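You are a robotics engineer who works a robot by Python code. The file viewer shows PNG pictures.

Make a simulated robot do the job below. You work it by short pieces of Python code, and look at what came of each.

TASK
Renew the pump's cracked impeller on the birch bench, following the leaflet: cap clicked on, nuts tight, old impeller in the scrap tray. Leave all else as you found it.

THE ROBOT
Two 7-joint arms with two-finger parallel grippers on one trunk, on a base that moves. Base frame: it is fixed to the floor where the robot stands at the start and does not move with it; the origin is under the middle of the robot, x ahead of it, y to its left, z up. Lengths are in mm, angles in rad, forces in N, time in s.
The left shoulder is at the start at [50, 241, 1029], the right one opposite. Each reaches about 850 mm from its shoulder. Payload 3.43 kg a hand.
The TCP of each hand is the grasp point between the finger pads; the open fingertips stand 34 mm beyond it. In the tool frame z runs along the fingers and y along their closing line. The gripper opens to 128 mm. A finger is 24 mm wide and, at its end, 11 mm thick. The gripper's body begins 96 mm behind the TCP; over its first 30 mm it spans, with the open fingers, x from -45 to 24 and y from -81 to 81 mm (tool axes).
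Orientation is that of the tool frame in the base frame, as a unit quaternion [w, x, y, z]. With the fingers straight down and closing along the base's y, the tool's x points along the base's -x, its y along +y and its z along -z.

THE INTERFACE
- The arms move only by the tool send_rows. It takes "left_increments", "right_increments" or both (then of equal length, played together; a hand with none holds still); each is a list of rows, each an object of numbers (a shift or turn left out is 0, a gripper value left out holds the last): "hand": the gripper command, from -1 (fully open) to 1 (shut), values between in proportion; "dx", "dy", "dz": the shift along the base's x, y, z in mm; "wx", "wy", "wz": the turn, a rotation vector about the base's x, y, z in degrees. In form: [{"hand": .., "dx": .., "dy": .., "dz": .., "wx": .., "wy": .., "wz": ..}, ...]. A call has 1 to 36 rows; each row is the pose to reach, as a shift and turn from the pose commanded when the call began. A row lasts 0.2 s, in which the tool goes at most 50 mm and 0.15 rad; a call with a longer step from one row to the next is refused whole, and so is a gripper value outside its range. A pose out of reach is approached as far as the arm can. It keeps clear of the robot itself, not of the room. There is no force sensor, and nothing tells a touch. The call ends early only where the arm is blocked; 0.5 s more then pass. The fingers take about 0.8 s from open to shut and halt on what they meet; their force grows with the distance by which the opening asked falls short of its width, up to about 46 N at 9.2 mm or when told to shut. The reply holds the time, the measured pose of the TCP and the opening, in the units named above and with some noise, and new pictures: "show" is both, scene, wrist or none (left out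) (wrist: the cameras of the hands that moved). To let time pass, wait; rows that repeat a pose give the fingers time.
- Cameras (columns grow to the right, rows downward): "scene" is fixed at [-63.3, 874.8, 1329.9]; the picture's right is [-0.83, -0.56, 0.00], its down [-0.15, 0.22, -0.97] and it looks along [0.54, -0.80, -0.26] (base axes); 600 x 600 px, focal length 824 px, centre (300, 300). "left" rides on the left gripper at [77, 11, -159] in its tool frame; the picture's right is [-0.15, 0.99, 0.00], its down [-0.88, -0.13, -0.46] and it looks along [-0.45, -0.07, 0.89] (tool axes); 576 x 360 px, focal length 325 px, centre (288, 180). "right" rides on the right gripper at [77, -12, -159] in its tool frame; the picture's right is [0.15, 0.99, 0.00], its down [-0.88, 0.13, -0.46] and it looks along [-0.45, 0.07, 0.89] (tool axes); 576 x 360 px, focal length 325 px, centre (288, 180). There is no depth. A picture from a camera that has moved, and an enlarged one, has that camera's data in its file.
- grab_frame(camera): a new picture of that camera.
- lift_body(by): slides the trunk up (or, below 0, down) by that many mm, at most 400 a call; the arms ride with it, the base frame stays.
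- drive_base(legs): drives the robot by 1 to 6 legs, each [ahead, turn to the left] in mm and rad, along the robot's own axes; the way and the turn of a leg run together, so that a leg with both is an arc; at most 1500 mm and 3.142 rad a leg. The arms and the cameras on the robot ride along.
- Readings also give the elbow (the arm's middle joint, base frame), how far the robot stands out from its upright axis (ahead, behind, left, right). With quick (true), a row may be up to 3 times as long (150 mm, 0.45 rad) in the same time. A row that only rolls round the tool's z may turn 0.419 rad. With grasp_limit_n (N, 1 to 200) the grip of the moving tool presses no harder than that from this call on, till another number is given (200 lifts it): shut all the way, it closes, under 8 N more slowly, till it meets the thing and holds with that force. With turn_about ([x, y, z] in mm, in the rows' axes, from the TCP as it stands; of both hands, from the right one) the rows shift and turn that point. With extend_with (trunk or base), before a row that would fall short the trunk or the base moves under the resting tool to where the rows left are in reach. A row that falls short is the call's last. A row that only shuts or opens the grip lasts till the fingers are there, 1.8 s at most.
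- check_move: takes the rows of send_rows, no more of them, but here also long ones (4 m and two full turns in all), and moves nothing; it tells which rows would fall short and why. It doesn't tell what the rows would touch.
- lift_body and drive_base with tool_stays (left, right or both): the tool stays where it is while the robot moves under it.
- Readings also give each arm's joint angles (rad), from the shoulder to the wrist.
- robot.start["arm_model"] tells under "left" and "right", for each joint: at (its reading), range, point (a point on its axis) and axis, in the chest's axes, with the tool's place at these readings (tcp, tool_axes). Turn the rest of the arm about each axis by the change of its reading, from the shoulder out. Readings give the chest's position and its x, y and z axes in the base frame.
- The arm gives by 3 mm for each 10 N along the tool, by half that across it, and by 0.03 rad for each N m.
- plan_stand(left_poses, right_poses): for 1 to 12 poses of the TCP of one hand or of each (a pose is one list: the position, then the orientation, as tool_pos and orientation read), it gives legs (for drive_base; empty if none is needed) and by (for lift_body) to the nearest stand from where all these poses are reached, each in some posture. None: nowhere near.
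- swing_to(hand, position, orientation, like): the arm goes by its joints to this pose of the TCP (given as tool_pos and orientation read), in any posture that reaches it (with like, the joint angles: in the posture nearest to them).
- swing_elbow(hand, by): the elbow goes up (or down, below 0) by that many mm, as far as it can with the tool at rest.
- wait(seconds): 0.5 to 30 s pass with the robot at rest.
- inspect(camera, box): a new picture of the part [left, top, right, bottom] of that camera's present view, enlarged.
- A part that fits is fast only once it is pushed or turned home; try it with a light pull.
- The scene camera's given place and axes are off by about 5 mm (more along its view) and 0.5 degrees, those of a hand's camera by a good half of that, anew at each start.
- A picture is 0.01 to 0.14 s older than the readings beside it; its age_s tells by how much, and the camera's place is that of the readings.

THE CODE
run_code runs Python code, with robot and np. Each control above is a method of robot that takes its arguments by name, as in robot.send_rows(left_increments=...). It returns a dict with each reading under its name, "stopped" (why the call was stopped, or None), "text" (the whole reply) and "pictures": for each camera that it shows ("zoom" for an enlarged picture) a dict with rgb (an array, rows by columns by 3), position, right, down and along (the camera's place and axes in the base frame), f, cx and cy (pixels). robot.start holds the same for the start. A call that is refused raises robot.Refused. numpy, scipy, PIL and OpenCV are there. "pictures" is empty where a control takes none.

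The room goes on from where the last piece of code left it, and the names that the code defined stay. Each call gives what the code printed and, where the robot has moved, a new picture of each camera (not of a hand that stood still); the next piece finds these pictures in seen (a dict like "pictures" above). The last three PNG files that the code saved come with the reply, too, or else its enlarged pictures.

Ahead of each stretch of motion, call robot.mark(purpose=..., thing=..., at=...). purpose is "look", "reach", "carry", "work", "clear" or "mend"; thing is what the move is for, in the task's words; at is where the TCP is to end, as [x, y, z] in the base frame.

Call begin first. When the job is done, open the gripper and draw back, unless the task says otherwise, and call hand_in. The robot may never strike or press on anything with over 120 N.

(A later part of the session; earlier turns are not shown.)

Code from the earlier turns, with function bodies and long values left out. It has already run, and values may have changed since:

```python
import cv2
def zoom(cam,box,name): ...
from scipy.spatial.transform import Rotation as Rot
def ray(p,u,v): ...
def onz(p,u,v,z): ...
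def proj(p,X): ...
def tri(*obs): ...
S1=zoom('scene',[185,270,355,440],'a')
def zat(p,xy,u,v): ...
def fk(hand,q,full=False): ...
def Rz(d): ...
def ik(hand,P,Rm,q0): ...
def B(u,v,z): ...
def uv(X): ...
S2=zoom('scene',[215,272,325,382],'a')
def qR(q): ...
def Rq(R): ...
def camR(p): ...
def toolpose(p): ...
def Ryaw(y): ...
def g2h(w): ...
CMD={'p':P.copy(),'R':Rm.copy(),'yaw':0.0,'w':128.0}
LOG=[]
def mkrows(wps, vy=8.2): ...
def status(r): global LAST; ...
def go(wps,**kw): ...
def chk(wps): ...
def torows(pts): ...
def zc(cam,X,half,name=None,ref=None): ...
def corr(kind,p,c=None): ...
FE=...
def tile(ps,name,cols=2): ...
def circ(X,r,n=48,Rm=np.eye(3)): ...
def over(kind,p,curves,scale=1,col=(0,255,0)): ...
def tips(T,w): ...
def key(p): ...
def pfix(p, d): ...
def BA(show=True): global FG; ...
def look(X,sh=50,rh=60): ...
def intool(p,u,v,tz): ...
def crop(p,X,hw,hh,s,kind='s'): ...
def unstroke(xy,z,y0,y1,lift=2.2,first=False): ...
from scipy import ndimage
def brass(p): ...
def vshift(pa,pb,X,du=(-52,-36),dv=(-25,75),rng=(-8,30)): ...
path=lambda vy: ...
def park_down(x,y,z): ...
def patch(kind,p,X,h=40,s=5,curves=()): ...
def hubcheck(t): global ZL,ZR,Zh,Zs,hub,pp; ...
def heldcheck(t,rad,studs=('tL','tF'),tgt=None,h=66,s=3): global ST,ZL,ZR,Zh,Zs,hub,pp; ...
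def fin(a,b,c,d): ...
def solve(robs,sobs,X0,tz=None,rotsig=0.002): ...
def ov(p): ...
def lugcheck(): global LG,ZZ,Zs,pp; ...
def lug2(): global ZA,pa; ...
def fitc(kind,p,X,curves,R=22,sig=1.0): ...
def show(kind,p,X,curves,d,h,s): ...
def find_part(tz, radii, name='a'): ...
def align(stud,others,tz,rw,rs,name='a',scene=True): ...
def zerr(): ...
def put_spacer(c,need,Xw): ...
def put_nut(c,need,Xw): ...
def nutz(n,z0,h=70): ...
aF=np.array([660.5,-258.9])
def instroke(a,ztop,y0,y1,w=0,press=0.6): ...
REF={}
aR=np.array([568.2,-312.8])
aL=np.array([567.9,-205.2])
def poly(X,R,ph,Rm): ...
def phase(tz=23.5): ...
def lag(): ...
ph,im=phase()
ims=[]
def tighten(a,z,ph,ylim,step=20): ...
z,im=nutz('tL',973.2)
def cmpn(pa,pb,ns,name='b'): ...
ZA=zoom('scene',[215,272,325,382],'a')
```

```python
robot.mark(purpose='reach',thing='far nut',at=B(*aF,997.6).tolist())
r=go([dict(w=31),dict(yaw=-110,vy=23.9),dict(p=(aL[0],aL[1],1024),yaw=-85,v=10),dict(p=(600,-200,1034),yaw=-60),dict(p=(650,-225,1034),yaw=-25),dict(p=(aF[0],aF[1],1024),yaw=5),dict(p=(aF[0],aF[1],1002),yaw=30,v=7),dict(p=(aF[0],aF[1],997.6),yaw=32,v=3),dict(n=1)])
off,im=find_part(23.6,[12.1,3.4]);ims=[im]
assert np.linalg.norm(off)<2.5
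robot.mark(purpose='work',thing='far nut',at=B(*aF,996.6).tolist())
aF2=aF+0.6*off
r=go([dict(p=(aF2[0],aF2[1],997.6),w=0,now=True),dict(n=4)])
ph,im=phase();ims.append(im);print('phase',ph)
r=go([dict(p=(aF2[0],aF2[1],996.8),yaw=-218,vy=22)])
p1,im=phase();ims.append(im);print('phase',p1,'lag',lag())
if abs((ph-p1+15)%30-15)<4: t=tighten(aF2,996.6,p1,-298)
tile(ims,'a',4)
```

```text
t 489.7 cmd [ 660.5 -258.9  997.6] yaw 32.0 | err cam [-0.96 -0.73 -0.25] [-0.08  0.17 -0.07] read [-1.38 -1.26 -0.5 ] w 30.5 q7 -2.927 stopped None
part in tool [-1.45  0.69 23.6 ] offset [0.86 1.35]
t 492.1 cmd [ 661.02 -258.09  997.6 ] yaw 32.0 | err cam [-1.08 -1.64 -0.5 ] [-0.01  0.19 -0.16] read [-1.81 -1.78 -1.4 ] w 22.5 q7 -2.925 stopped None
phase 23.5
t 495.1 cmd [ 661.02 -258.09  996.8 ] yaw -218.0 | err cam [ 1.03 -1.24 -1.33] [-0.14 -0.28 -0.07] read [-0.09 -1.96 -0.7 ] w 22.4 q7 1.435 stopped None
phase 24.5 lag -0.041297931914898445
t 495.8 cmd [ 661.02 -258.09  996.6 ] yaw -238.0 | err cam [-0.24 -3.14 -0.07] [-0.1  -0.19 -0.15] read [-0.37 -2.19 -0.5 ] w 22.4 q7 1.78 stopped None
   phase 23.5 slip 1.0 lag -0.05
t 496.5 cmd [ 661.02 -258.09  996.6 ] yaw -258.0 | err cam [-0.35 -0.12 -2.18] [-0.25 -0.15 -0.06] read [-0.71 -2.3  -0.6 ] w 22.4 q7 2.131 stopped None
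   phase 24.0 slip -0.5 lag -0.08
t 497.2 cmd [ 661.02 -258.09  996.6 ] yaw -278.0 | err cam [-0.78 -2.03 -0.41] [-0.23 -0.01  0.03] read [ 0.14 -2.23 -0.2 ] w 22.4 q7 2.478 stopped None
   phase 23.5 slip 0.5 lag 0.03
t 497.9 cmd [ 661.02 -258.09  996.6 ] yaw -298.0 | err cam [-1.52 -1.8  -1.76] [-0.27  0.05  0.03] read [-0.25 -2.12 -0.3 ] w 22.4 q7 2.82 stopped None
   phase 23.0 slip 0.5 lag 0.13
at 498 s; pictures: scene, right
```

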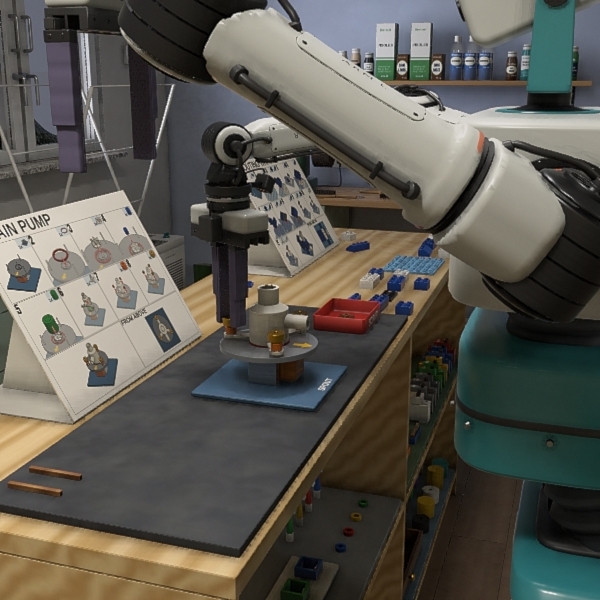

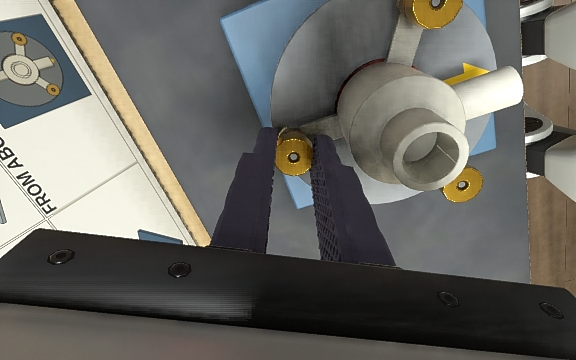

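```python
robot.mark(purpose='reach',thing='right front nut',at=B(*aR,997.6).tolist())
r=go([dict(p=(aF[0],aF[1],997),w=31,now=True),dict(n=2),dict(yaw=-110,vy=23.9),dict(p=(aF[0],aF[1],1024),yaw=-85,v=10),dict(p=(650,-295,1034),yaw=-60),dict(p=(600,-320,1034),yaw=-25),dict(p=(aR[0],aR[1],1024),yaw=5),dict(p=(aR[0],aR[1],1002),yaw=33,v=7),dict(p=(aR[0],aR[1],997.6),yaw=35,v=3),dict(n=1)])
off,im=find_part(23.6,[12.1,3.4]);ims=[im]
assert np.linalg.norm(off)<2.5
robot.mark(purpose='work',thing='right front nut',at=B(*aR,996.6).tolist())
aR2=aR+0.4*off
r=go([dict(p=(aR2[0],aR2[1],997.6),w=0,now=True),dict(n=4)])
ph,im=phase();ims.append(im);print('phase',ph)
r=go([dict(p=(aR2[0],aR2[1],996.8),yaw=-215,vy=22)])
p1,im=phase();ims.append(im);print('phase',p1,'lag',lag())
if abs((ph-p1+15)%30-15)<4: t=tighten(aR2,996.6,p1,-295)
tile(ims,'c',4)
ZA=zoom('scene',[215,272,325,382],'a')
cmpn(S2,ZA,['tF','tL','tR'])
```

```text
t 505.0 cmd [ 568.2 -312.8  997.6] yaw 35.0 | err cam [-0.43 -0.54  1.39] [ 0.17  0.17 -0.  ] read [-0.86 -0.41  1.5 ] w 30.9 q7 -2.909 stopped None
part in tool [ 0.24 -0.19 23.6 ] offset [-0.08 -0.3 ]
t 507.1 cmd [ 568.17 -312.92  997.6 ] yaw 35.0 | err cam [-0.42 -0.32  1.4 ] [ 0.17  0.16 -0.02] read [-0.92 -0.27  1.5 ] w 23.4 q7 -2.909 stopped None
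phase 7.0
t 510.0 cmd [ 568.17 -312.92  996.8 ] yaw -215.0 | err cam [-0.92  0.46  1.77] [ 0.03 -0.21 -0.05] read [-0.48 -0.19  1.5 ] w 23.3 q7 1.459 stopped None
phase 5.5 lag -0.08018169625528561
t 510.8 cmd [ 568.17 -312.92  996.6 ] yaw -235.0 | err cam [ 0.61 -0.01  1.54] [-0.07 -0.32  0.19] read [-0.51 -0.28  1.6 ] w 23.3 q7 1.801 stopped None
   phase 5.0 slip 0.5 lag 0.2
t 511.5 cmd [ 568.17 -312.92  996.6 ] yaw -255.0 | err cam [0.08 0.67 0.79] [-0.17 -0.18 -0.  ] read [ 0.41 -1.07  1.  ] w 22.8 q7 2.152 stopped None
   phase 2.0 slip 3.0 lag -0.04
t 512.2 cmd [ 568.17 -312.92  996.6 ] yaw -275.0 | err cam [-0.22 -0.24  1.9 ] [ 0.08 -0.15 -0.  ] read [ 0.11 -1.4   0.8 ] w 22.2 q7 2.498 stopped None
   phase 24.5 slip 7.5 lag 0.02
at 512 s; pictures: scene, right, a.png, b.png
```

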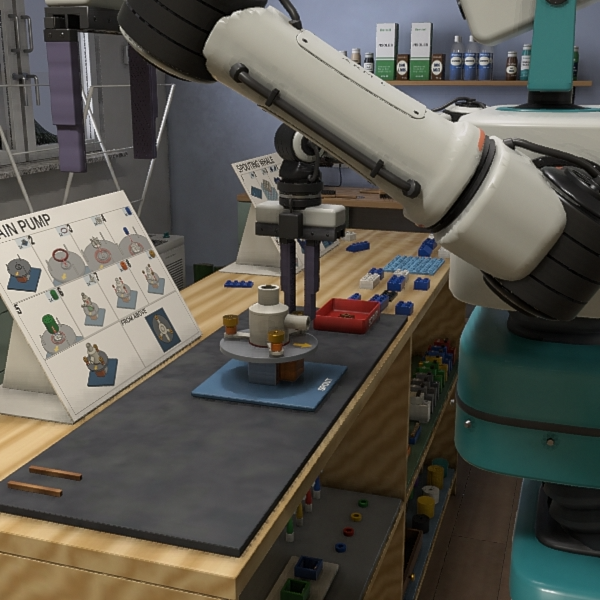

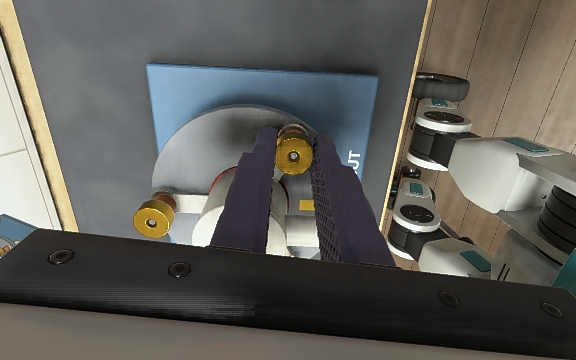

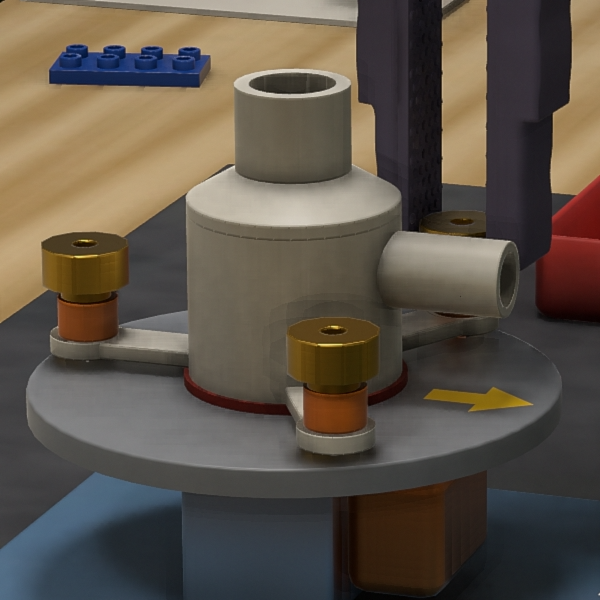

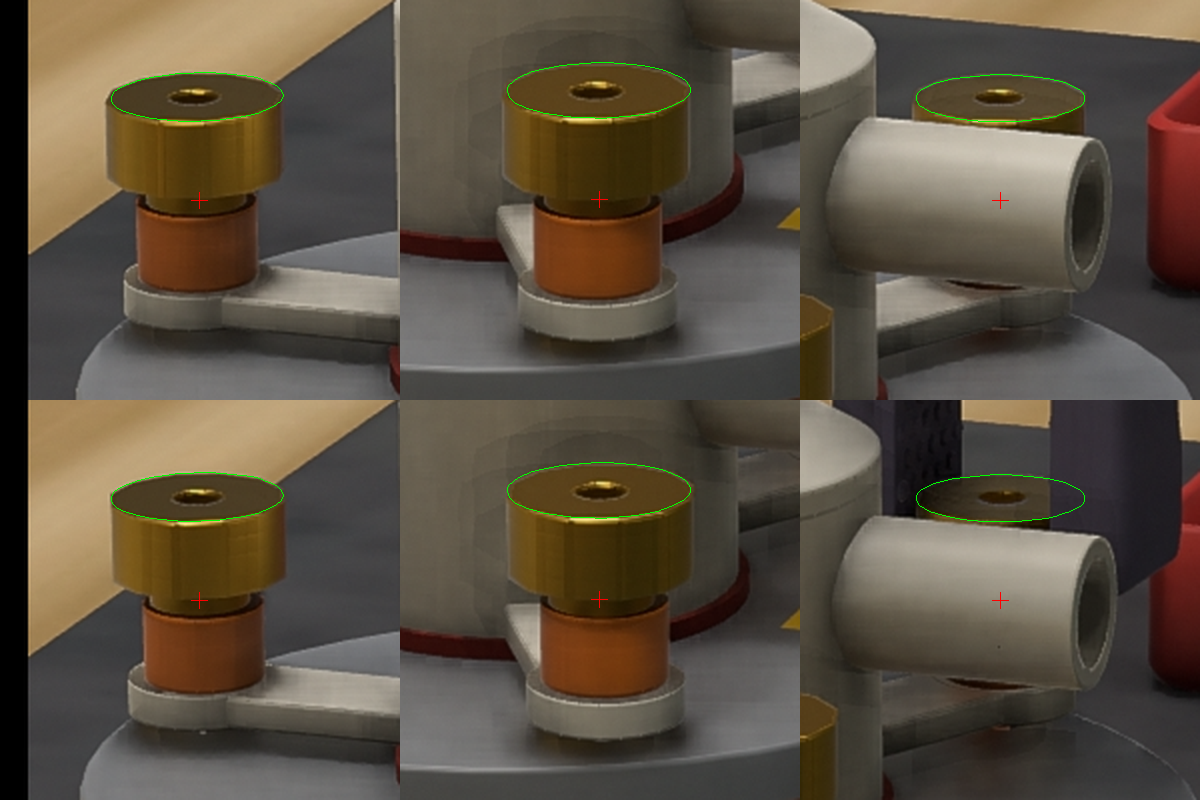

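```python
ims=[]
t=tighten(aR2,996.6,24.5,-296,step=20)
tile(ims,'c',4)
```

```text
t 513.0 cmd [ 568.17 -312.92  996.6 ] yaw -295.0 | err cam [-1.37 -0.59  1.16] [-0.05 -0.05  0.23] read [-0.99 -0.87  1.  ] w 22.2 q7 2.848 stopped None
   phase 22.5 slip 2.0 lag 0.15
at 513 s; pictures: scene, right, c.png
```

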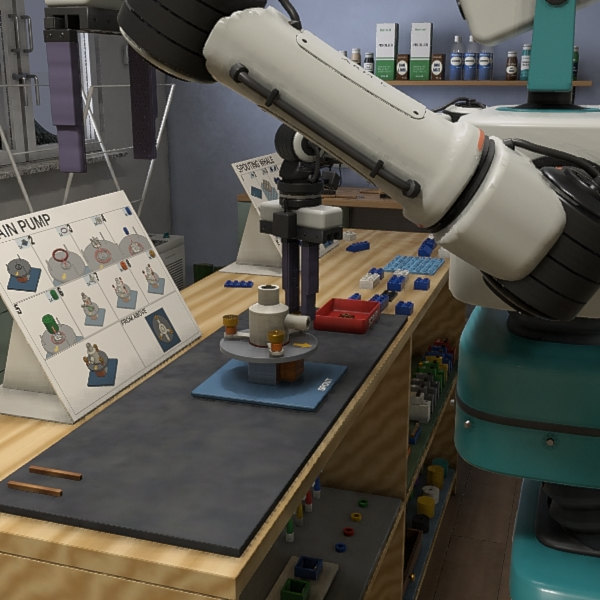

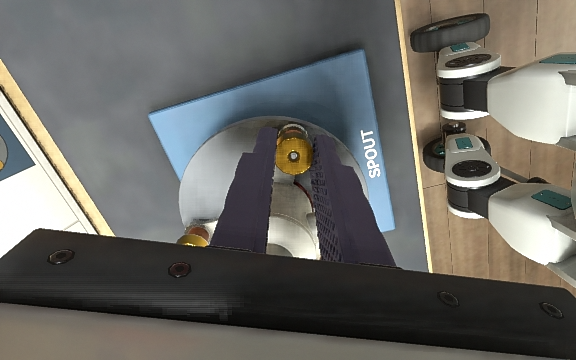

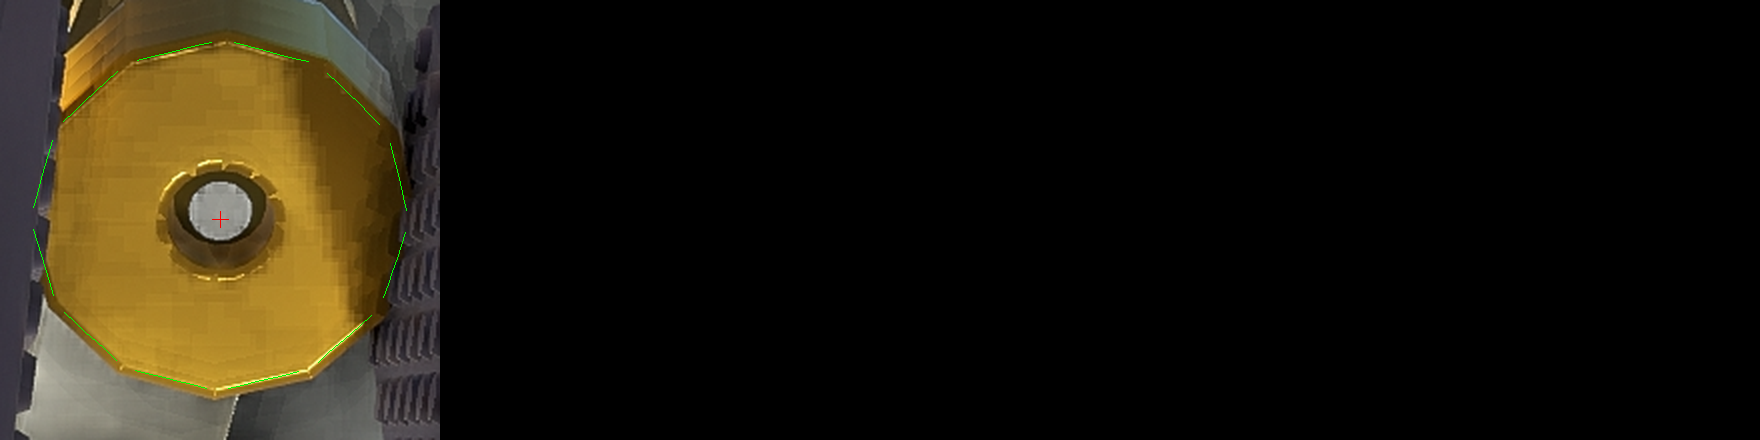

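```python
def tighten(a,z,ph,ylim,step=15,lagmax=0.6):
    tot=0
    while CMD['yaw']-step>=ylim:
        go([dict(p=(a[0],a[1],z),yaw=CMD['yaw']-step,vy=8)])
        p1,im=phase();ims.append(im);slip=(ph-p1+7)%30-7;ph=p1;tot+=step-slip
        print('   phase',p1,'slip',slip,'lag',round(lag(),2),'turned',tot)
        if slip>9 or lag()>lagmax: return True
    return False
ims=[]
r=go([dict(w=30.5),dict(p=(aR2[0],aR2[1],996.8),yaw=-160,vy=23),dict(w=0)])
ph,im=phase();ims.append(im);print('phase',ph)
t=tighten(aR2,996.5,ph,-250)
tile(ims,'c',4)
```

```text
t 515.9 cmd [ 568.17 -312.92  996.8 ] yaw -160.0 | err cam [-2.8  -0.21  1.1 ] [-0.14  0.01 -0.19] read [-2.   -1.52  0.  ] w 22.2 q7 0.503 stopped None
phase 7.0
t 516.7 cmd [ 568.17 -312.92  996.5 ] yaw -175.0 | err cam [-2.02  1.25 -0.19] [-0.06  0.22  0.33] read [-2.02 -1.2   0.2 ] w 22.2 q7 0.752 stopped None
   phase 8.0 slip -1.0 lag 0.32 turned 16.0
t 517.5 cmd [ 568.17 -312.92  996.5 ] yaw -190.0 | err cam [-2.06  0.46 -0.52] [0.1  0.35 0.55] read [-2.03 -0.16 -0.8 ] w 22.2 q7 1.011 stopped None
   phase 7.0 slip 1.0 lag 0.55 turned 30.0
t 518.2 cmd [ 568.17 -312.92  996.5 ] yaw -205.0 | err cam [-1.54  0.5  -0.32] [0.12 0.1  0.41] read [-2.04  0.16 -0.8 ] w 22.2 q7 1.276 stopped None
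   phase 6.5 slip 0.5 lag 0.4 turned 44.5
t 519.0 cmd [ 568.17 -312.92  996.5 ] yaw -220.0 | err cam [-1.53  0.99  0.31] [0.31 0.08 0.72] read [-1.8  0.3 -0.8] w 22.2 q7 1.531 stopped None
   phase 7.0 slip -0.5 lag 0.7 turned 60.0
at 519 s; pictures: scene, right, c.png
```

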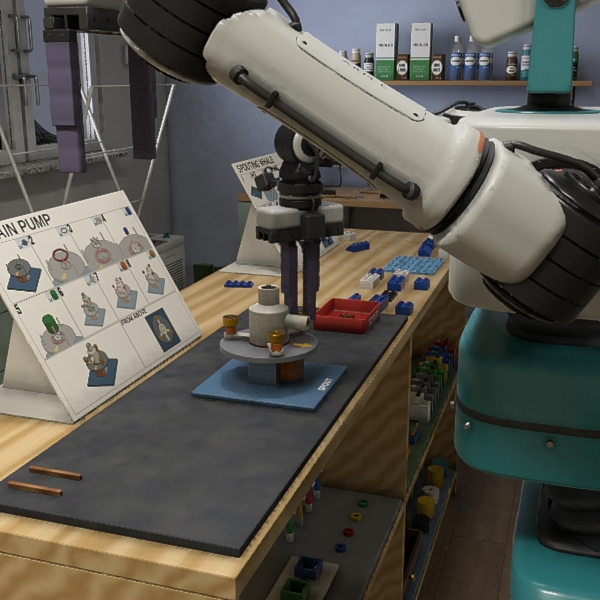

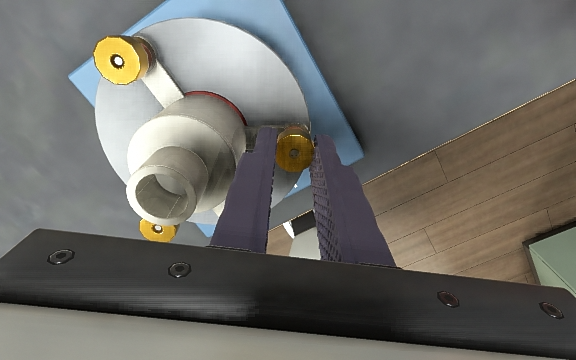

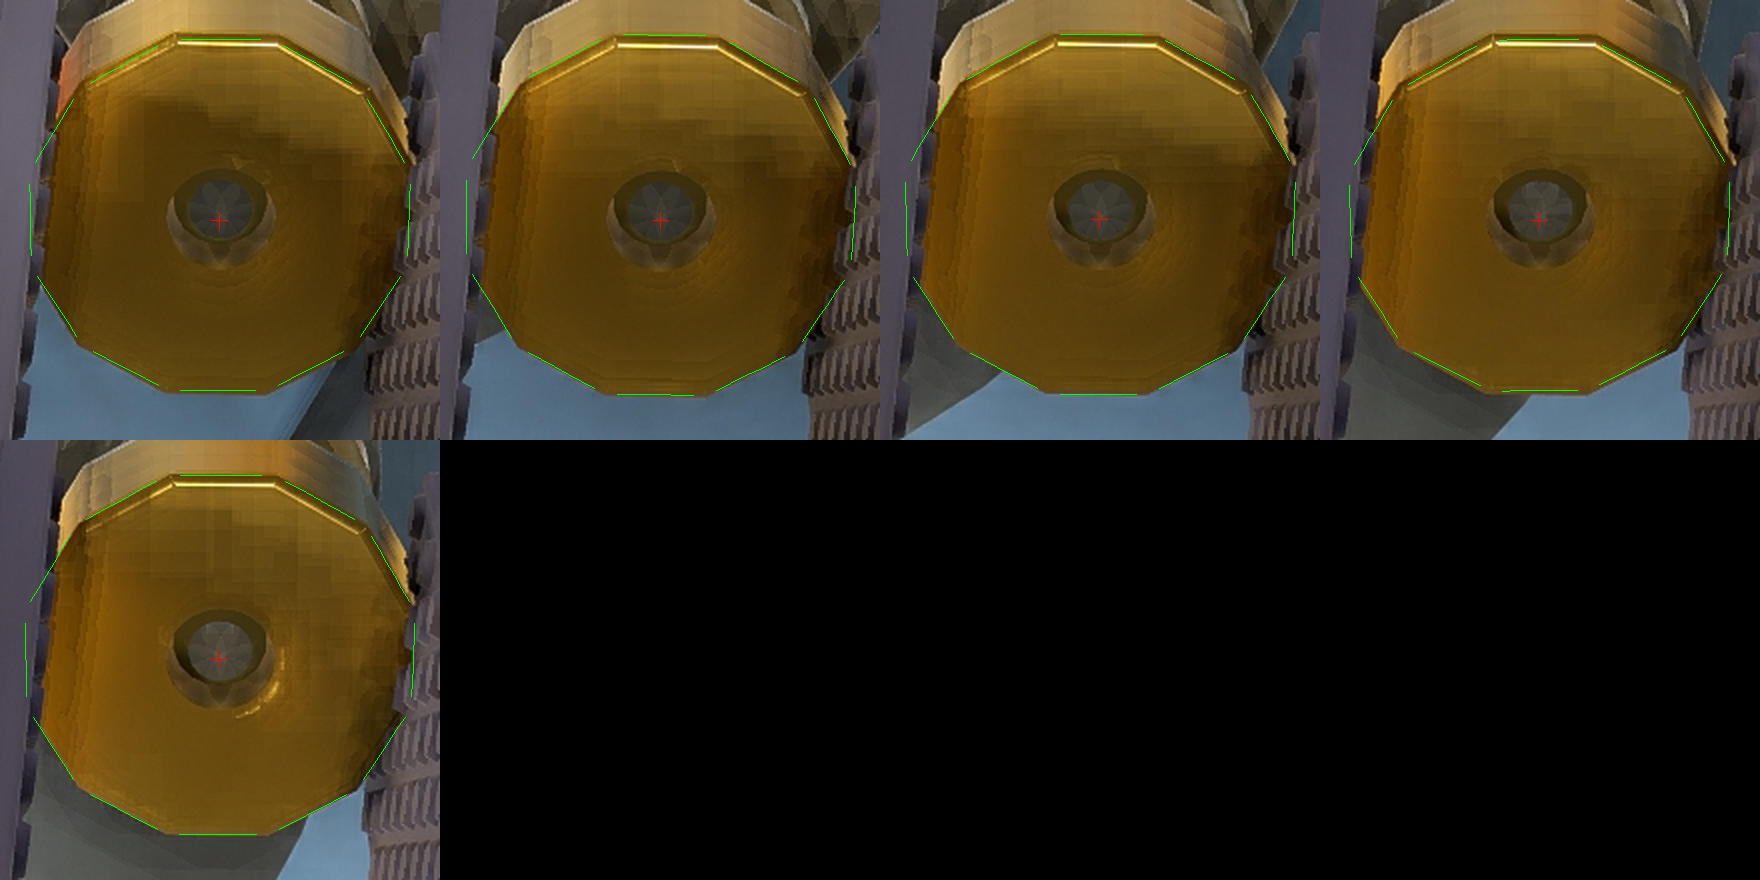

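```python
def pumpshift(ref=[None]):
    p=robot.inspect(camera='scene',box=[185,270,355,440])['pictures']['zoom']
    out=[]
    for (u,v) in((25,436),(456,490),(568,345)):
        A=cv2.cvtColor(S1['rgb'],cv2.COLOR_RGB2HSV)[...,1].astype(np.float32);Bq=cv2.cvtColor(p['rgb'],cv2.COLOR_RGB2HSV)[...,1].astype(np.float32)
        A=cv2.GaussianBlur(A,(0,0),1);Bq=cv2.GaussianBlur(Bq,(0,0),1)
        t=A[v-14:v+14,u-14:u+14];m=cv2.matchTemplate(Bq[v-24:v+24,u-24:u+24],t,cv2.TM_CCOEFF_NORMED);j,i=np.unravel_index(m.argmax(),m.shape);out.append((int(i-10),int(j-10)))
    return out
print(pumpshift())
ims=[];ph=7.0
for i in range(3):
    go([dict(yaw=CMD['yaw']-15,vy=8)])
    p1,im=phase();ims.append(im);slip=(ph-p1+7)%30-7;ph=p1;sh=pumpshift()
    print('   phase',p1,'slip',slip,'lag',round(lag(),2),sh)
    if slip>5 or lag()>1.2 or np.abs(sh).max()>4: break
tile(ims,'c',3)
```

```text
[(1, 0), (2, 0), (1, 0)]
t 519.7 cmd [ 568.17 -312.92  996.5 ] yaw -235.0 | err cam [-1.55  2.25 -0.32] [ 0.27 -0.19  0.63] read [-1.27  0.67 -0.2 ] w 22.2 q7 1.794 stopped None
   phase 6.5 slip 0.5 lag 0.6 [(1, 0), (2, 0), (1, 0)]
t 520.4 cmd [ 568.17 -312.92  996.5 ] yaw -250.0 | err cam [-0.79  2.25 -0.05] [ 0.18 -0.27  0.82] read [-1.   0.9 -0.2] w 22.2 q7 2.056 stopped None
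   phase 5.0 slip 1.5 lag 0.79 [(1, 0), (2, 0), (1, 0)]
t 521.2 cmd [ 568.17 -312.92  996.5 ] yaw -265.0 | err cam [-0.91  0.52 -1.14] [ 0.2  -0.34  1.04] read [-0.71  0.82 -0.2 ] w 22.3 q7 2.311 stopped None
   phase 4.5 slip 0.5 lag 1.1 [(1, 0), (3, 0), (1, 0)]
at 521 s; pictures: scene, right, c.png
```

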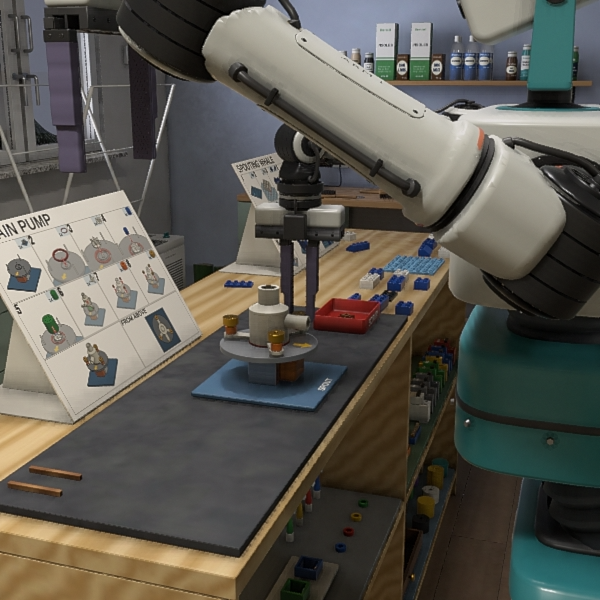

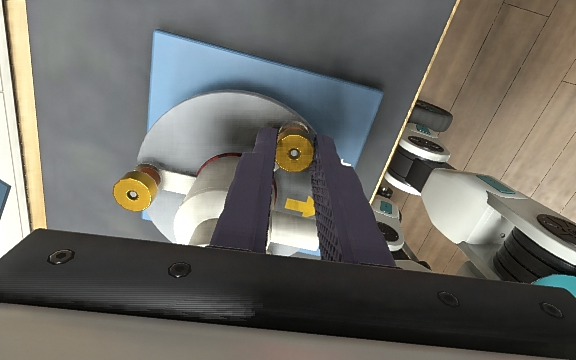

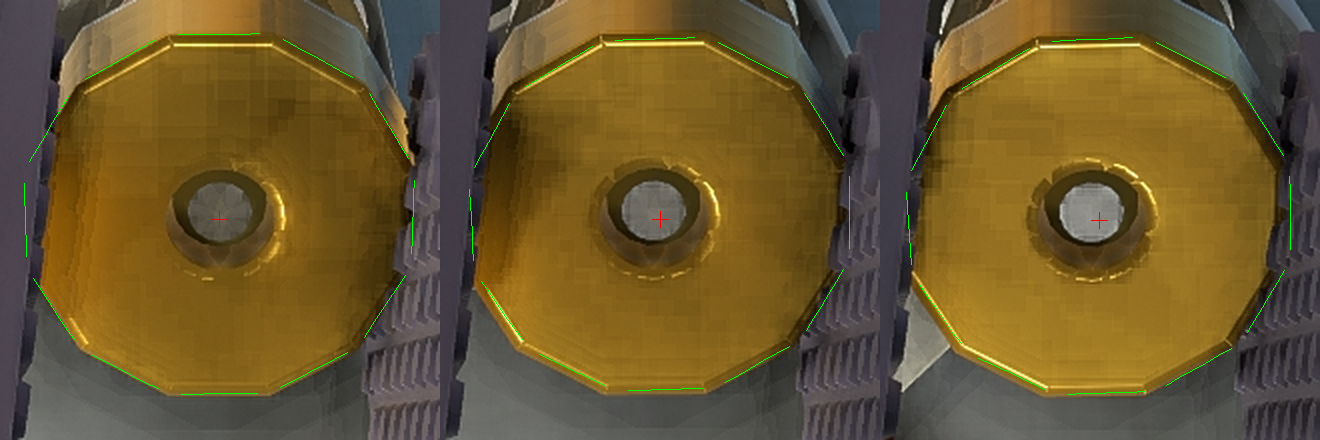

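```python
def finish(a,name,y0):
    global ims
    off,im=find_part(23.8,[12.1,3.4]);ims=[im]
    assert np.linalg.norm(off)<2.5
    a=a+0.4*off
    robot.mark(purpose='work',thing=name,at=B(*a,996.5).tolist())
    go([dict(p=(a[0],a[1],996.9),w=0,now=True),dict(n=4)])
    ph,im=phase();ims.append(im);print('phase',ph,'lag',lag())
    go([dict(p=(a[0],a[1],996.6),yaw=y0-60,vy=10)])
    p1,im=phase();ims.append(im);print('phase',p1,'lag',lag());ph=p1
    while CMD['yaw']>y0-165 and lag()<1.0:
        go([dict(yaw=CMD['yaw']-15,vy=8)])
        p1,im=phase();ims.append(im);slip=(ph-p1+7)%30-7;ph=p1;sh=pumpshift()
        print('   phase',p1,'slip',slip,'lag',round(lag(),2),sh)
        if np.abs(sh).max()>5: break
    tile(ims,'c',4)
robot.mark(purpose='reach',thing='left front nut',at=B(*aL,997).tolist())
r=go([dict(w=31)])
ZB=zoom('scene',[215,272,325,382],'a')
r=go([dict(p=(aR[0],aR[1],1024),yaw=-240,v=10),dict(p=(553,-295,1038),yaw=-215),dict(p=(545,-258,1040),yaw=-190),dict(p=(553,-222,1038),yaw=-165),dict(p=(aL[0],aL[1],1024),yaw=-140),dict(p=(aL[0],aL[1],1002),yaw=-113,v=7),dict(p=(aL[0],aL[1],997.2),yaw=-110,v=3),dict(n=1)])
finish(aL,'left front nut',-110)
```

```text
t 521.9 cmd [ 568.17 -312.92  996.5 ] yaw -265.0 | err cam [-0.28  0.53 -0.87] [ 0.06  0.14 -0.04] read [-2.51 -0.75 -1.2 ] w 31.2 q7 2.327 stopped None
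t 527.4 cmd [ 567.9 -205.2  997.2] yaw -110.0 | err cam [-0.97 -0.76 -1.51] [-0.25  0.2   0.21] read [-0.74 -0.19 -2.  ] w 31.2 q7 -0.094 stopped None
part in tool [-0.06  1.08 23.8 ] offset [ 0.99 -0.43]
t 529.0 cmd [ 568.3  -205.37  996.9 ] yaw -110.0 | err cam [-1.01  0.39 -1.68] [-0.2   0.19  0.13] read [-0.78 -0.22 -1.6 ] w 22.2 q7 -0.094 stopped None
phase 8.5 lag 0.0792182542947478
t 530.6 cmd [ 568.3  -205.37  996.6 ] yaw -170.0 | err cam [-1.11  0.46 -1.46] [-0.   -0.13  0.93] read [-0.88 -0.19 -1.4 ] w 22.2 q7 0.941 stopped None
phase 5.0 lag 0.8744185444818839
t 531.6 cmd [ 568.3  -205.37  996.6 ] yaw -185.0 | err cam [-2.24 -0.22 -1.34] [ 0.06 -0.02  1.01] read [-0.97 -0.17 -1.5 ] w 22.3 q7 1.196 stopped None
   phase 6.5 slip -1.5 lag 0.97 [(1, 0), (2, 0), (1, 0)]
t 532.3 cmd [ 568.3  -205.37  996.6 ] yaw -200.0 | err cam [-1.02  0.82 -0.11] [ 0.18 -0.12  1.06] read [-1.17 -0.11 -1.5 ] w 22.4 q7 1.459 stopped None
   phase 4.0 slip 2.5 lag 1.1 [(1, 0), (3, 0), (1, 0)]
at 532 s; pictures: scene, right, a.png
```

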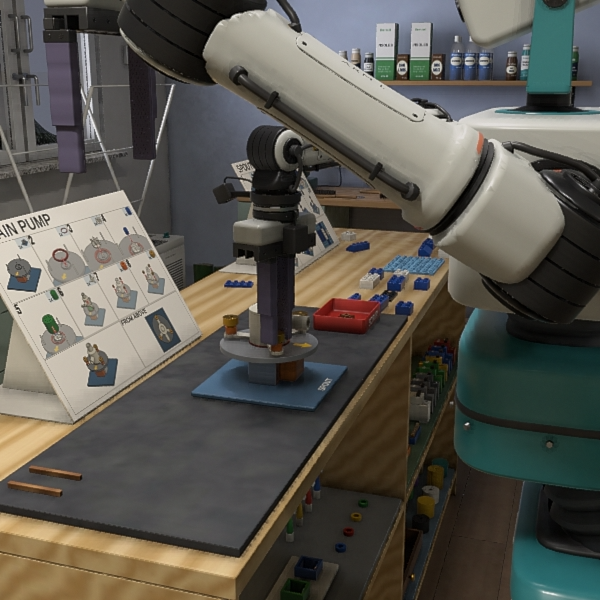

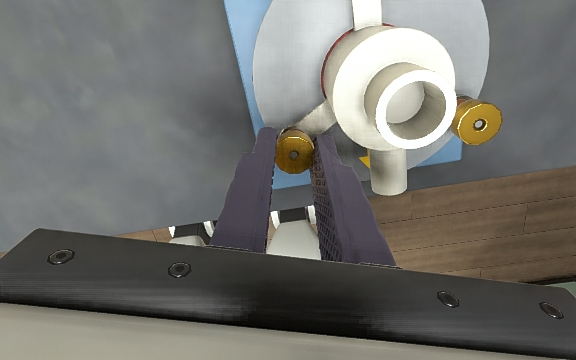

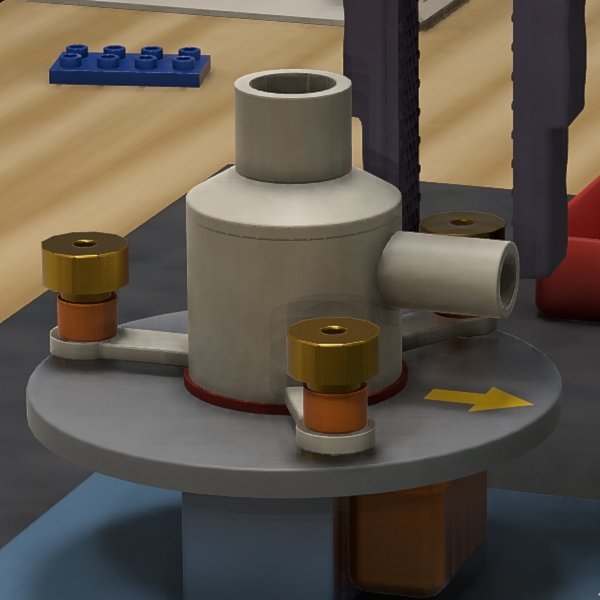

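```python
print(CMD)
print(aL,aR,aF)
zoom('scene',[215,272,325,382],'a')
```

```text
{'p': array([602.89, -40.77, 996.6 ]), 'R': array([[ 1.  , -0.07,  0.  ],
       [-0.07, -1.  ,  0.  ],
       [ 0.  ,  0.  , -1.  ]]), 'yaw': -200.0, 'w': 0.0}
[ 567.9 -205.2] [ 568.2 -312.8] [ 660.5 -258.9]
at 532 s; pictures: a.png
```

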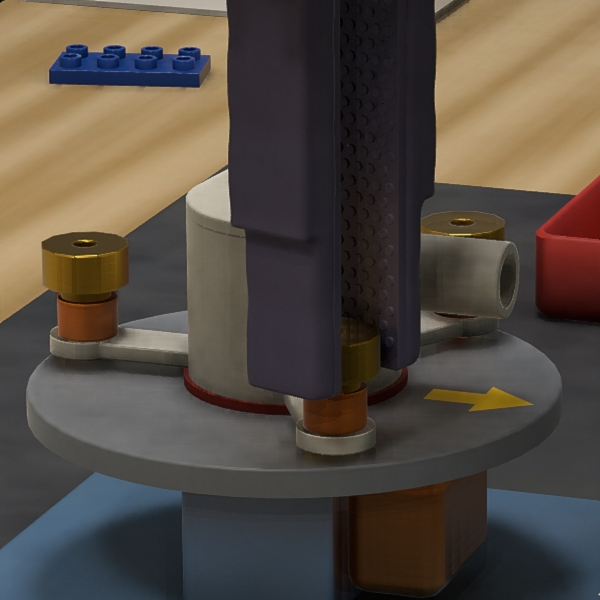

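```python
robot.mark(purpose='reach',thing='far nut',at=B(*aF,997).tolist())
go([dict(w=31)])
r=go([dict(p=(aL[0],aL[1],1024),yaw=-180,v=10),dict(p=(600,-200,1034),yaw=-163),dict(p=(650,-225,1034),yaw=-143),dict(p=(aF[0],aF[1],1024),yaw=-128),dict(p=(aF[0],aF[1],1002),yaw=-120,v=7),dict(p=(aF[0],aF[1],997.2),yaw=-118,v=3),dict(n=1)])
zoom('scene',[215,272,325,382],'a')
```

```text
t 533.0 cmd [ 568.3  -205.37  996.6 ] yaw -200.0 | err cam [-1.56 -0.3   0.39] [ 0.17 -0.12 -0.04] read [-1.21 -0.62 -0.7 ] w 31.5 q7 1.477 stopped None
t 536.8 cmd [ 660.5 -258.9  997.2] yaw -118.0 | err cam [-0.29 -0.34 -0.69] [-0.18  0.16  0.03] read [ 0.3  -0.49 -0.7 ] w 31.5 q7 -0.305 stopped None
at 537 s; pictures: scene, right, a.png
```

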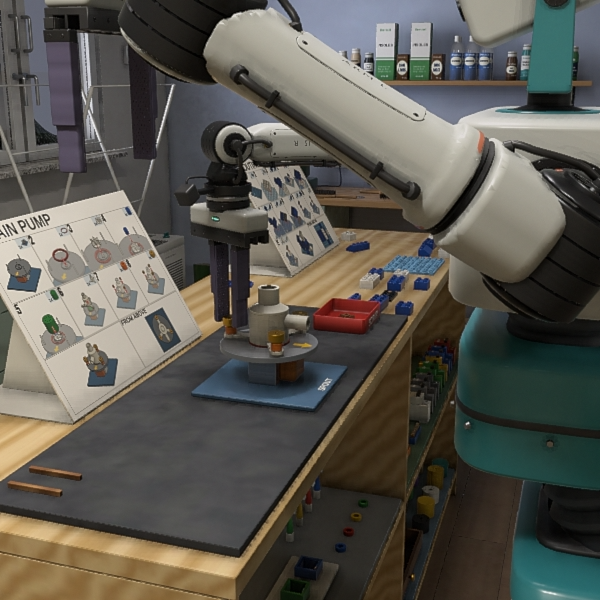

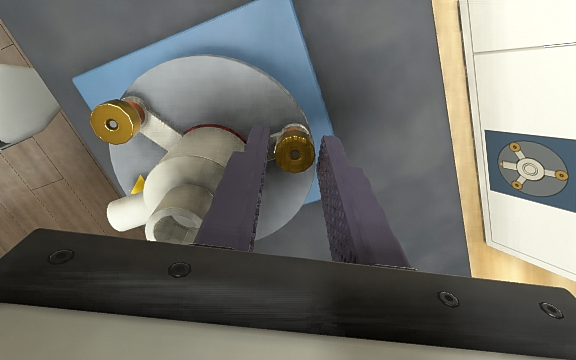

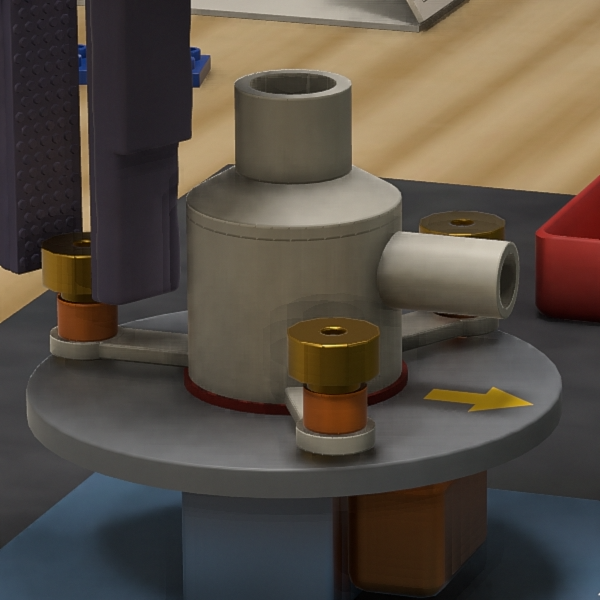

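```python
finish(aF,'far nut',-118)
```

```text
part in tool [ 0.37  0.38 23.8 ] offset [0.51 0.15]
t 538.4 cmd [ 660.7  -258.84  996.9 ] yaw -118.0 | err cam [ 0.36  0.54 -0.08] [-0.12 -0.06  0.04] read [ 0.15  0.37 -0.2 ] w 22.3 q7 -0.302 stopped None
phase 24.0 lag 0.011884498760853067
t 540.2 cmd [ 660.7  -258.84  996.6 ] yaw -178.0 | err cam [-0.48 -0.53  0.84] [-0.06 -0.13  0.86] read [-0.16  0.36  0.  ] w 21.9 q7 0.73 stopped None
phase 20.5 lag 0.8060878407348455
t 540.9 cmd [ 660.7  -258.84  996.6 ] yaw -193.0 | err cam [-1.4   0.89  2.17] [0.06 0.34 0.76] read [-0.23  0.48  0.7 ] w 23.3 q7 0.991 stopped None
   phase 9.5 slip 11.0 lag 0.72 [(1, 0), (2, 0), (2, 0)]
t 541.7 cmd [ 660.7  -258.84  996.6 ] yaw -208.0 | err cam [-0.92  0.13  0.69] [ 0.07 -0.26  0.13] read [-0.05  0.01  0.9 ] w 23.6 q7 1.264 stopped None
   phase 26.5 slip 13.0 lag 0.15 [(1, 0), (2, 0), (2, 0)]
t 542.5 cmd [ 660.7  -258.84  996.6 ] yaw -223.0 | err cam [0.1  0.91 0.55] [ 0.1  -0.03 -0.09] read [0.1  0.18 0.7 ] w 22.4 q7 1.527 stopped None
   phase 10.5 slip 16.0 lag -0.08 [(1, 0), (2, 0), (2, 0)]
t 543.5 cmd [ 660.7  -258.84  996.6 ] yaw -238.0 | err cam [-1.44  1.48  0.66] [0.13 0.03 0.86] read [-0.14  1.18  1.1 ] w 23.2 q7 1.772 stopped None
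   phase 0.5 slip 10.0 lag 0.95 [(1, 0), (2, 0), (2, 0)]
t 544.4 cmd [ 660.7  -258.84  996.6 ] yaw -253.0 | err cam [-1.01  0.77  0.01] [ 0.09 -0.18  0.26] read [0.02 1.35 0.8 ] w 23.8 q7 2.049 stopped None
   phase 15.5 slip 15.0 lag 0.27 [(1, 0), (2, 0), (2, 0)]
t 545.2 cmd [ 660.7  -258.84  996.6 ] yaw -268.0 | err cam [ 0.21  0.   -0.31] [ 0.08 -0.11 -0.3 ] read [ 0.11 -0.14  0.  ] w 22.6 q7 2.316 stopped None
   phase 29.5 slip 16.0 lag -0.29 [(1, 0), (2, 0), (2, 0)]
t 545.9 cmd [ 660.7  -258.84  996.6 ] yaw -283.0 | err cam [-0.74  0.39 -0.37] [ 0.   -0.24  1.11] read [-0.01 -0.21  0.  ] w 22.8 q7 2.553 stopped None
   phase 15.5 slip 14.0 lag 1.16 [(2, 0), (2, 0), (2, 0)]
at 546 s; pictures: scene, right
```

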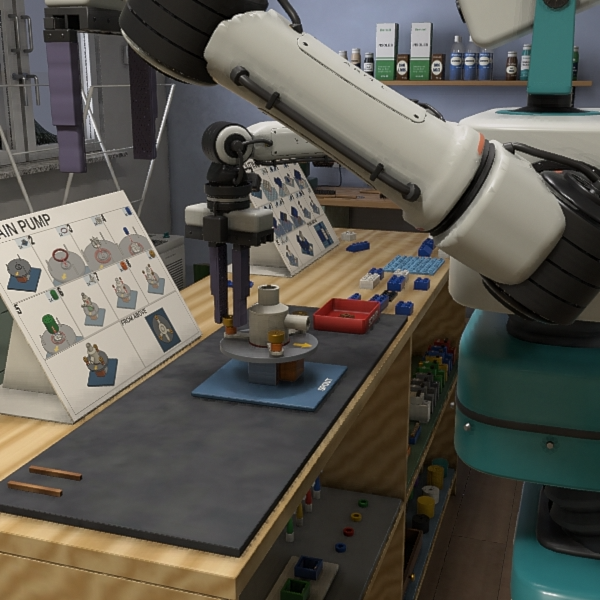

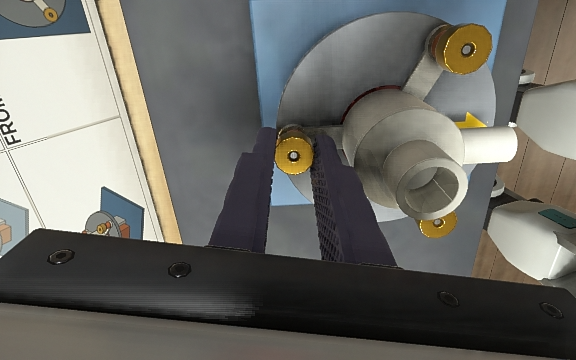

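```python
robot.mark(purpose='clear',thing='far nut',at=B(520,-290,1150).tolist())
go([dict(w=31)])
r=go([dict(p=(660.7,-258.8,1030),yaw=-280,v=12),dict(p=(655,-260,1075),yaw=-262),dict(p=(610,-270,1125),yaw=-190,w=80),dict(p=(520,-290,1150),yaw=-90,w=128)])
zoom('scene',[215,272,325,382],'a')
zoom('scene',[300,280,400,350],'b')
```

```text
t 546.9 cmd [ 660.7  -258.84  996.6 ] yaw -283.0 | err cam [-0.31 -1.12 -0.4 ] [-0.02 -0.26 -0.05] read [-0.04 -0.3  -0.2 ] w 30.9 q7 2.573 stopped None
t 553.0 cmd [ 520. -290. 1150.] yaw -90.0 | err cam [-2.5   1.04 -1.57] [-0.25  0.03  0.18] read [-0.63  0.32 -0.3 ] w 128.0 q7 -0.572 stopped None
at 553 s; pictures: scene, right, a.png, b.png
```

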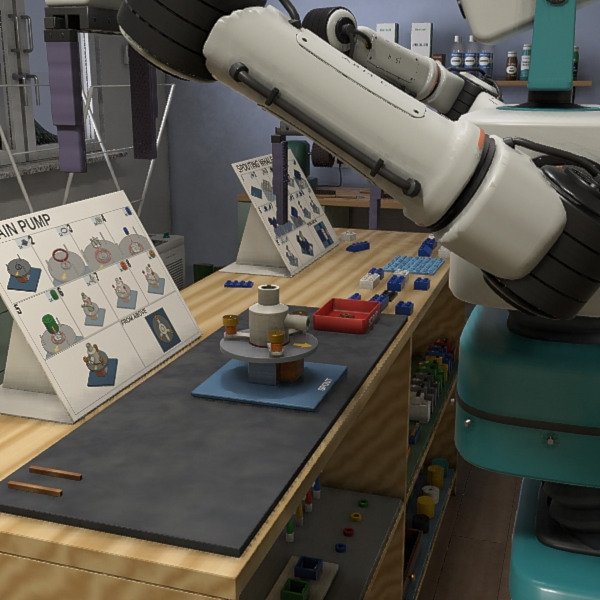

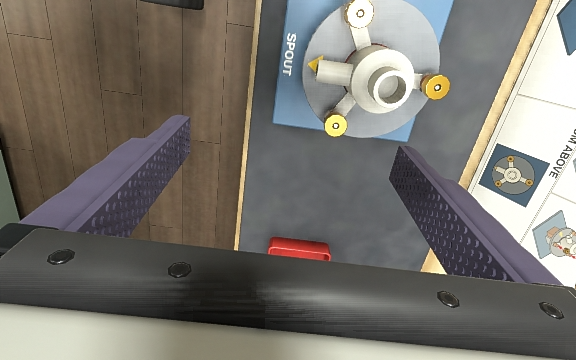

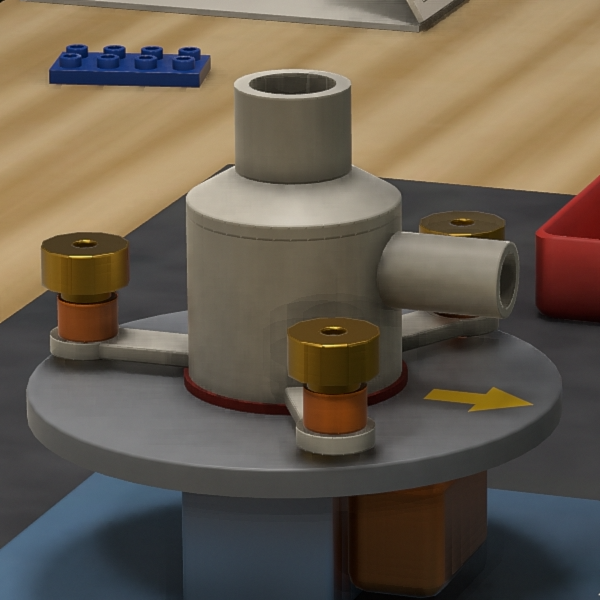

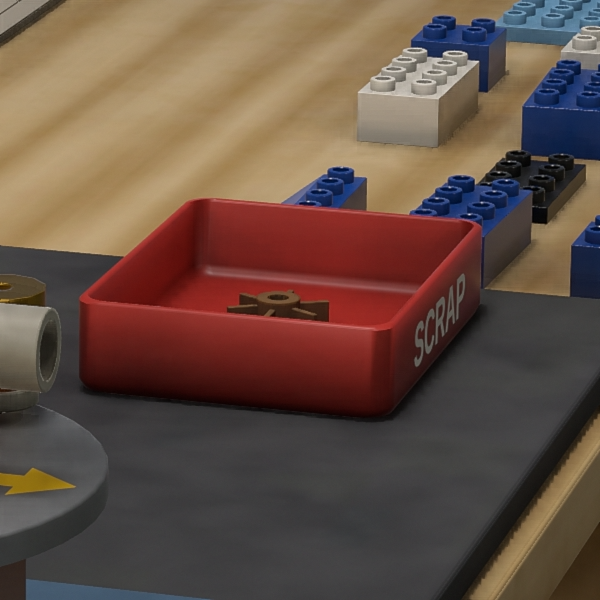

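```python
from PIL import Image
pic=robot.inspect(camera='scene',box=[215,272,325,382])['pictures']['zoom']
try:
    print(cmpn(S2,pic,['tF','tL','tR']))
except Exception as e: print('cmp',e)
a=robot.start['pictures']['scene']['rgb'];b=robot.grab_frame(camera='scene')['pictures']['scene']['rgb']
Image.fromarray(np.hstack([a,b]).astype('uint8')).save('se.png')
z=robot.inspect(camera='scene',box=[0,185,210,425])['pictures']['zoom']['rgb']
Image.fromarray(z).save('leaf.png')
```

```text
None
at 553 s; pictures: b.png, se.png, leaf.png
```

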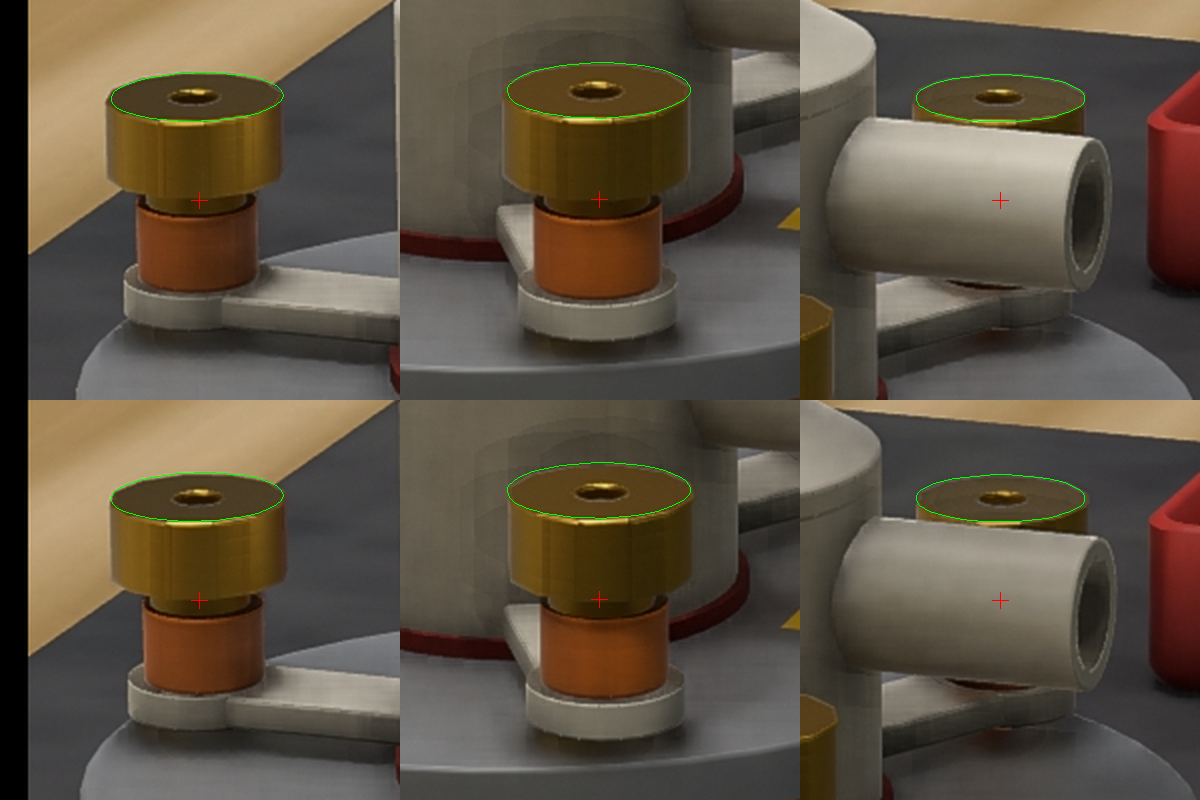

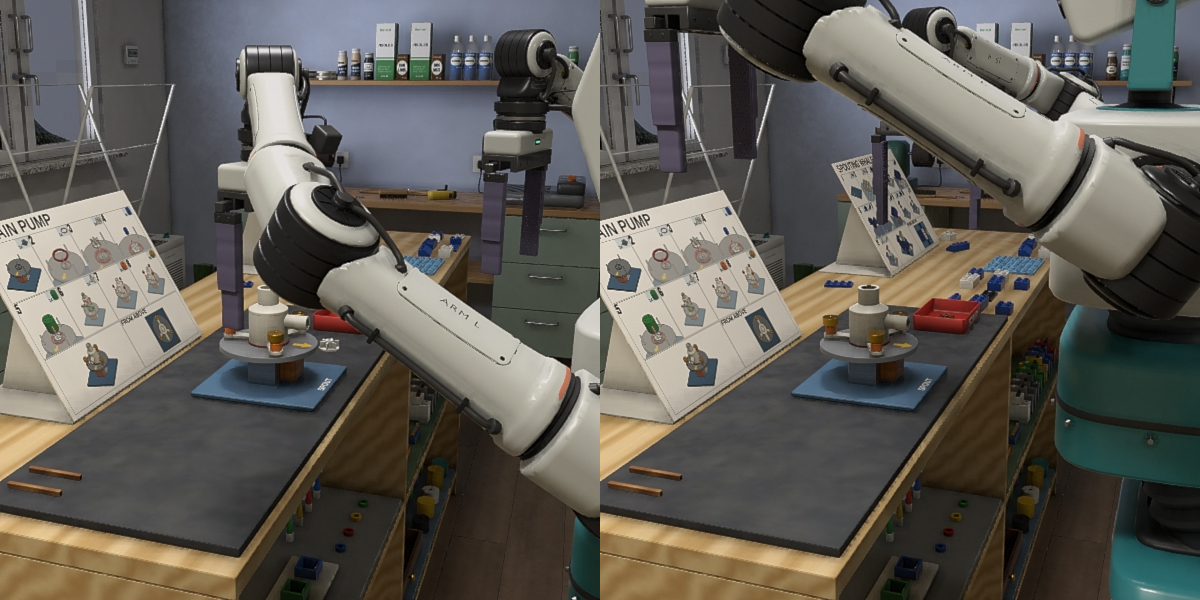

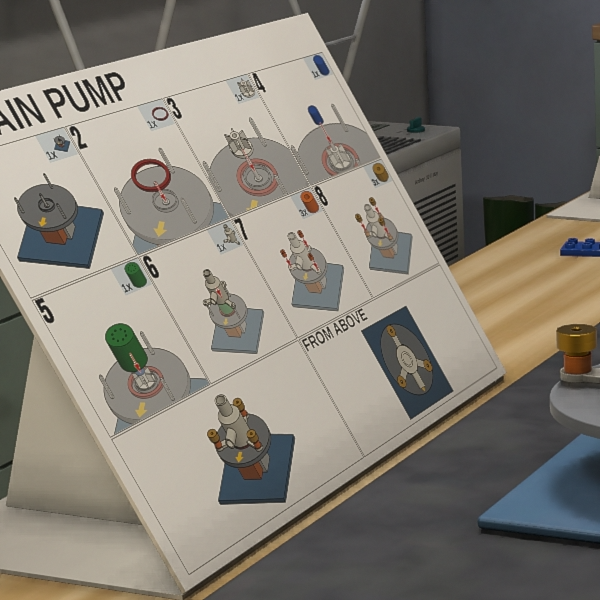

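Request:
hand_in()

```text
Handed in.
```

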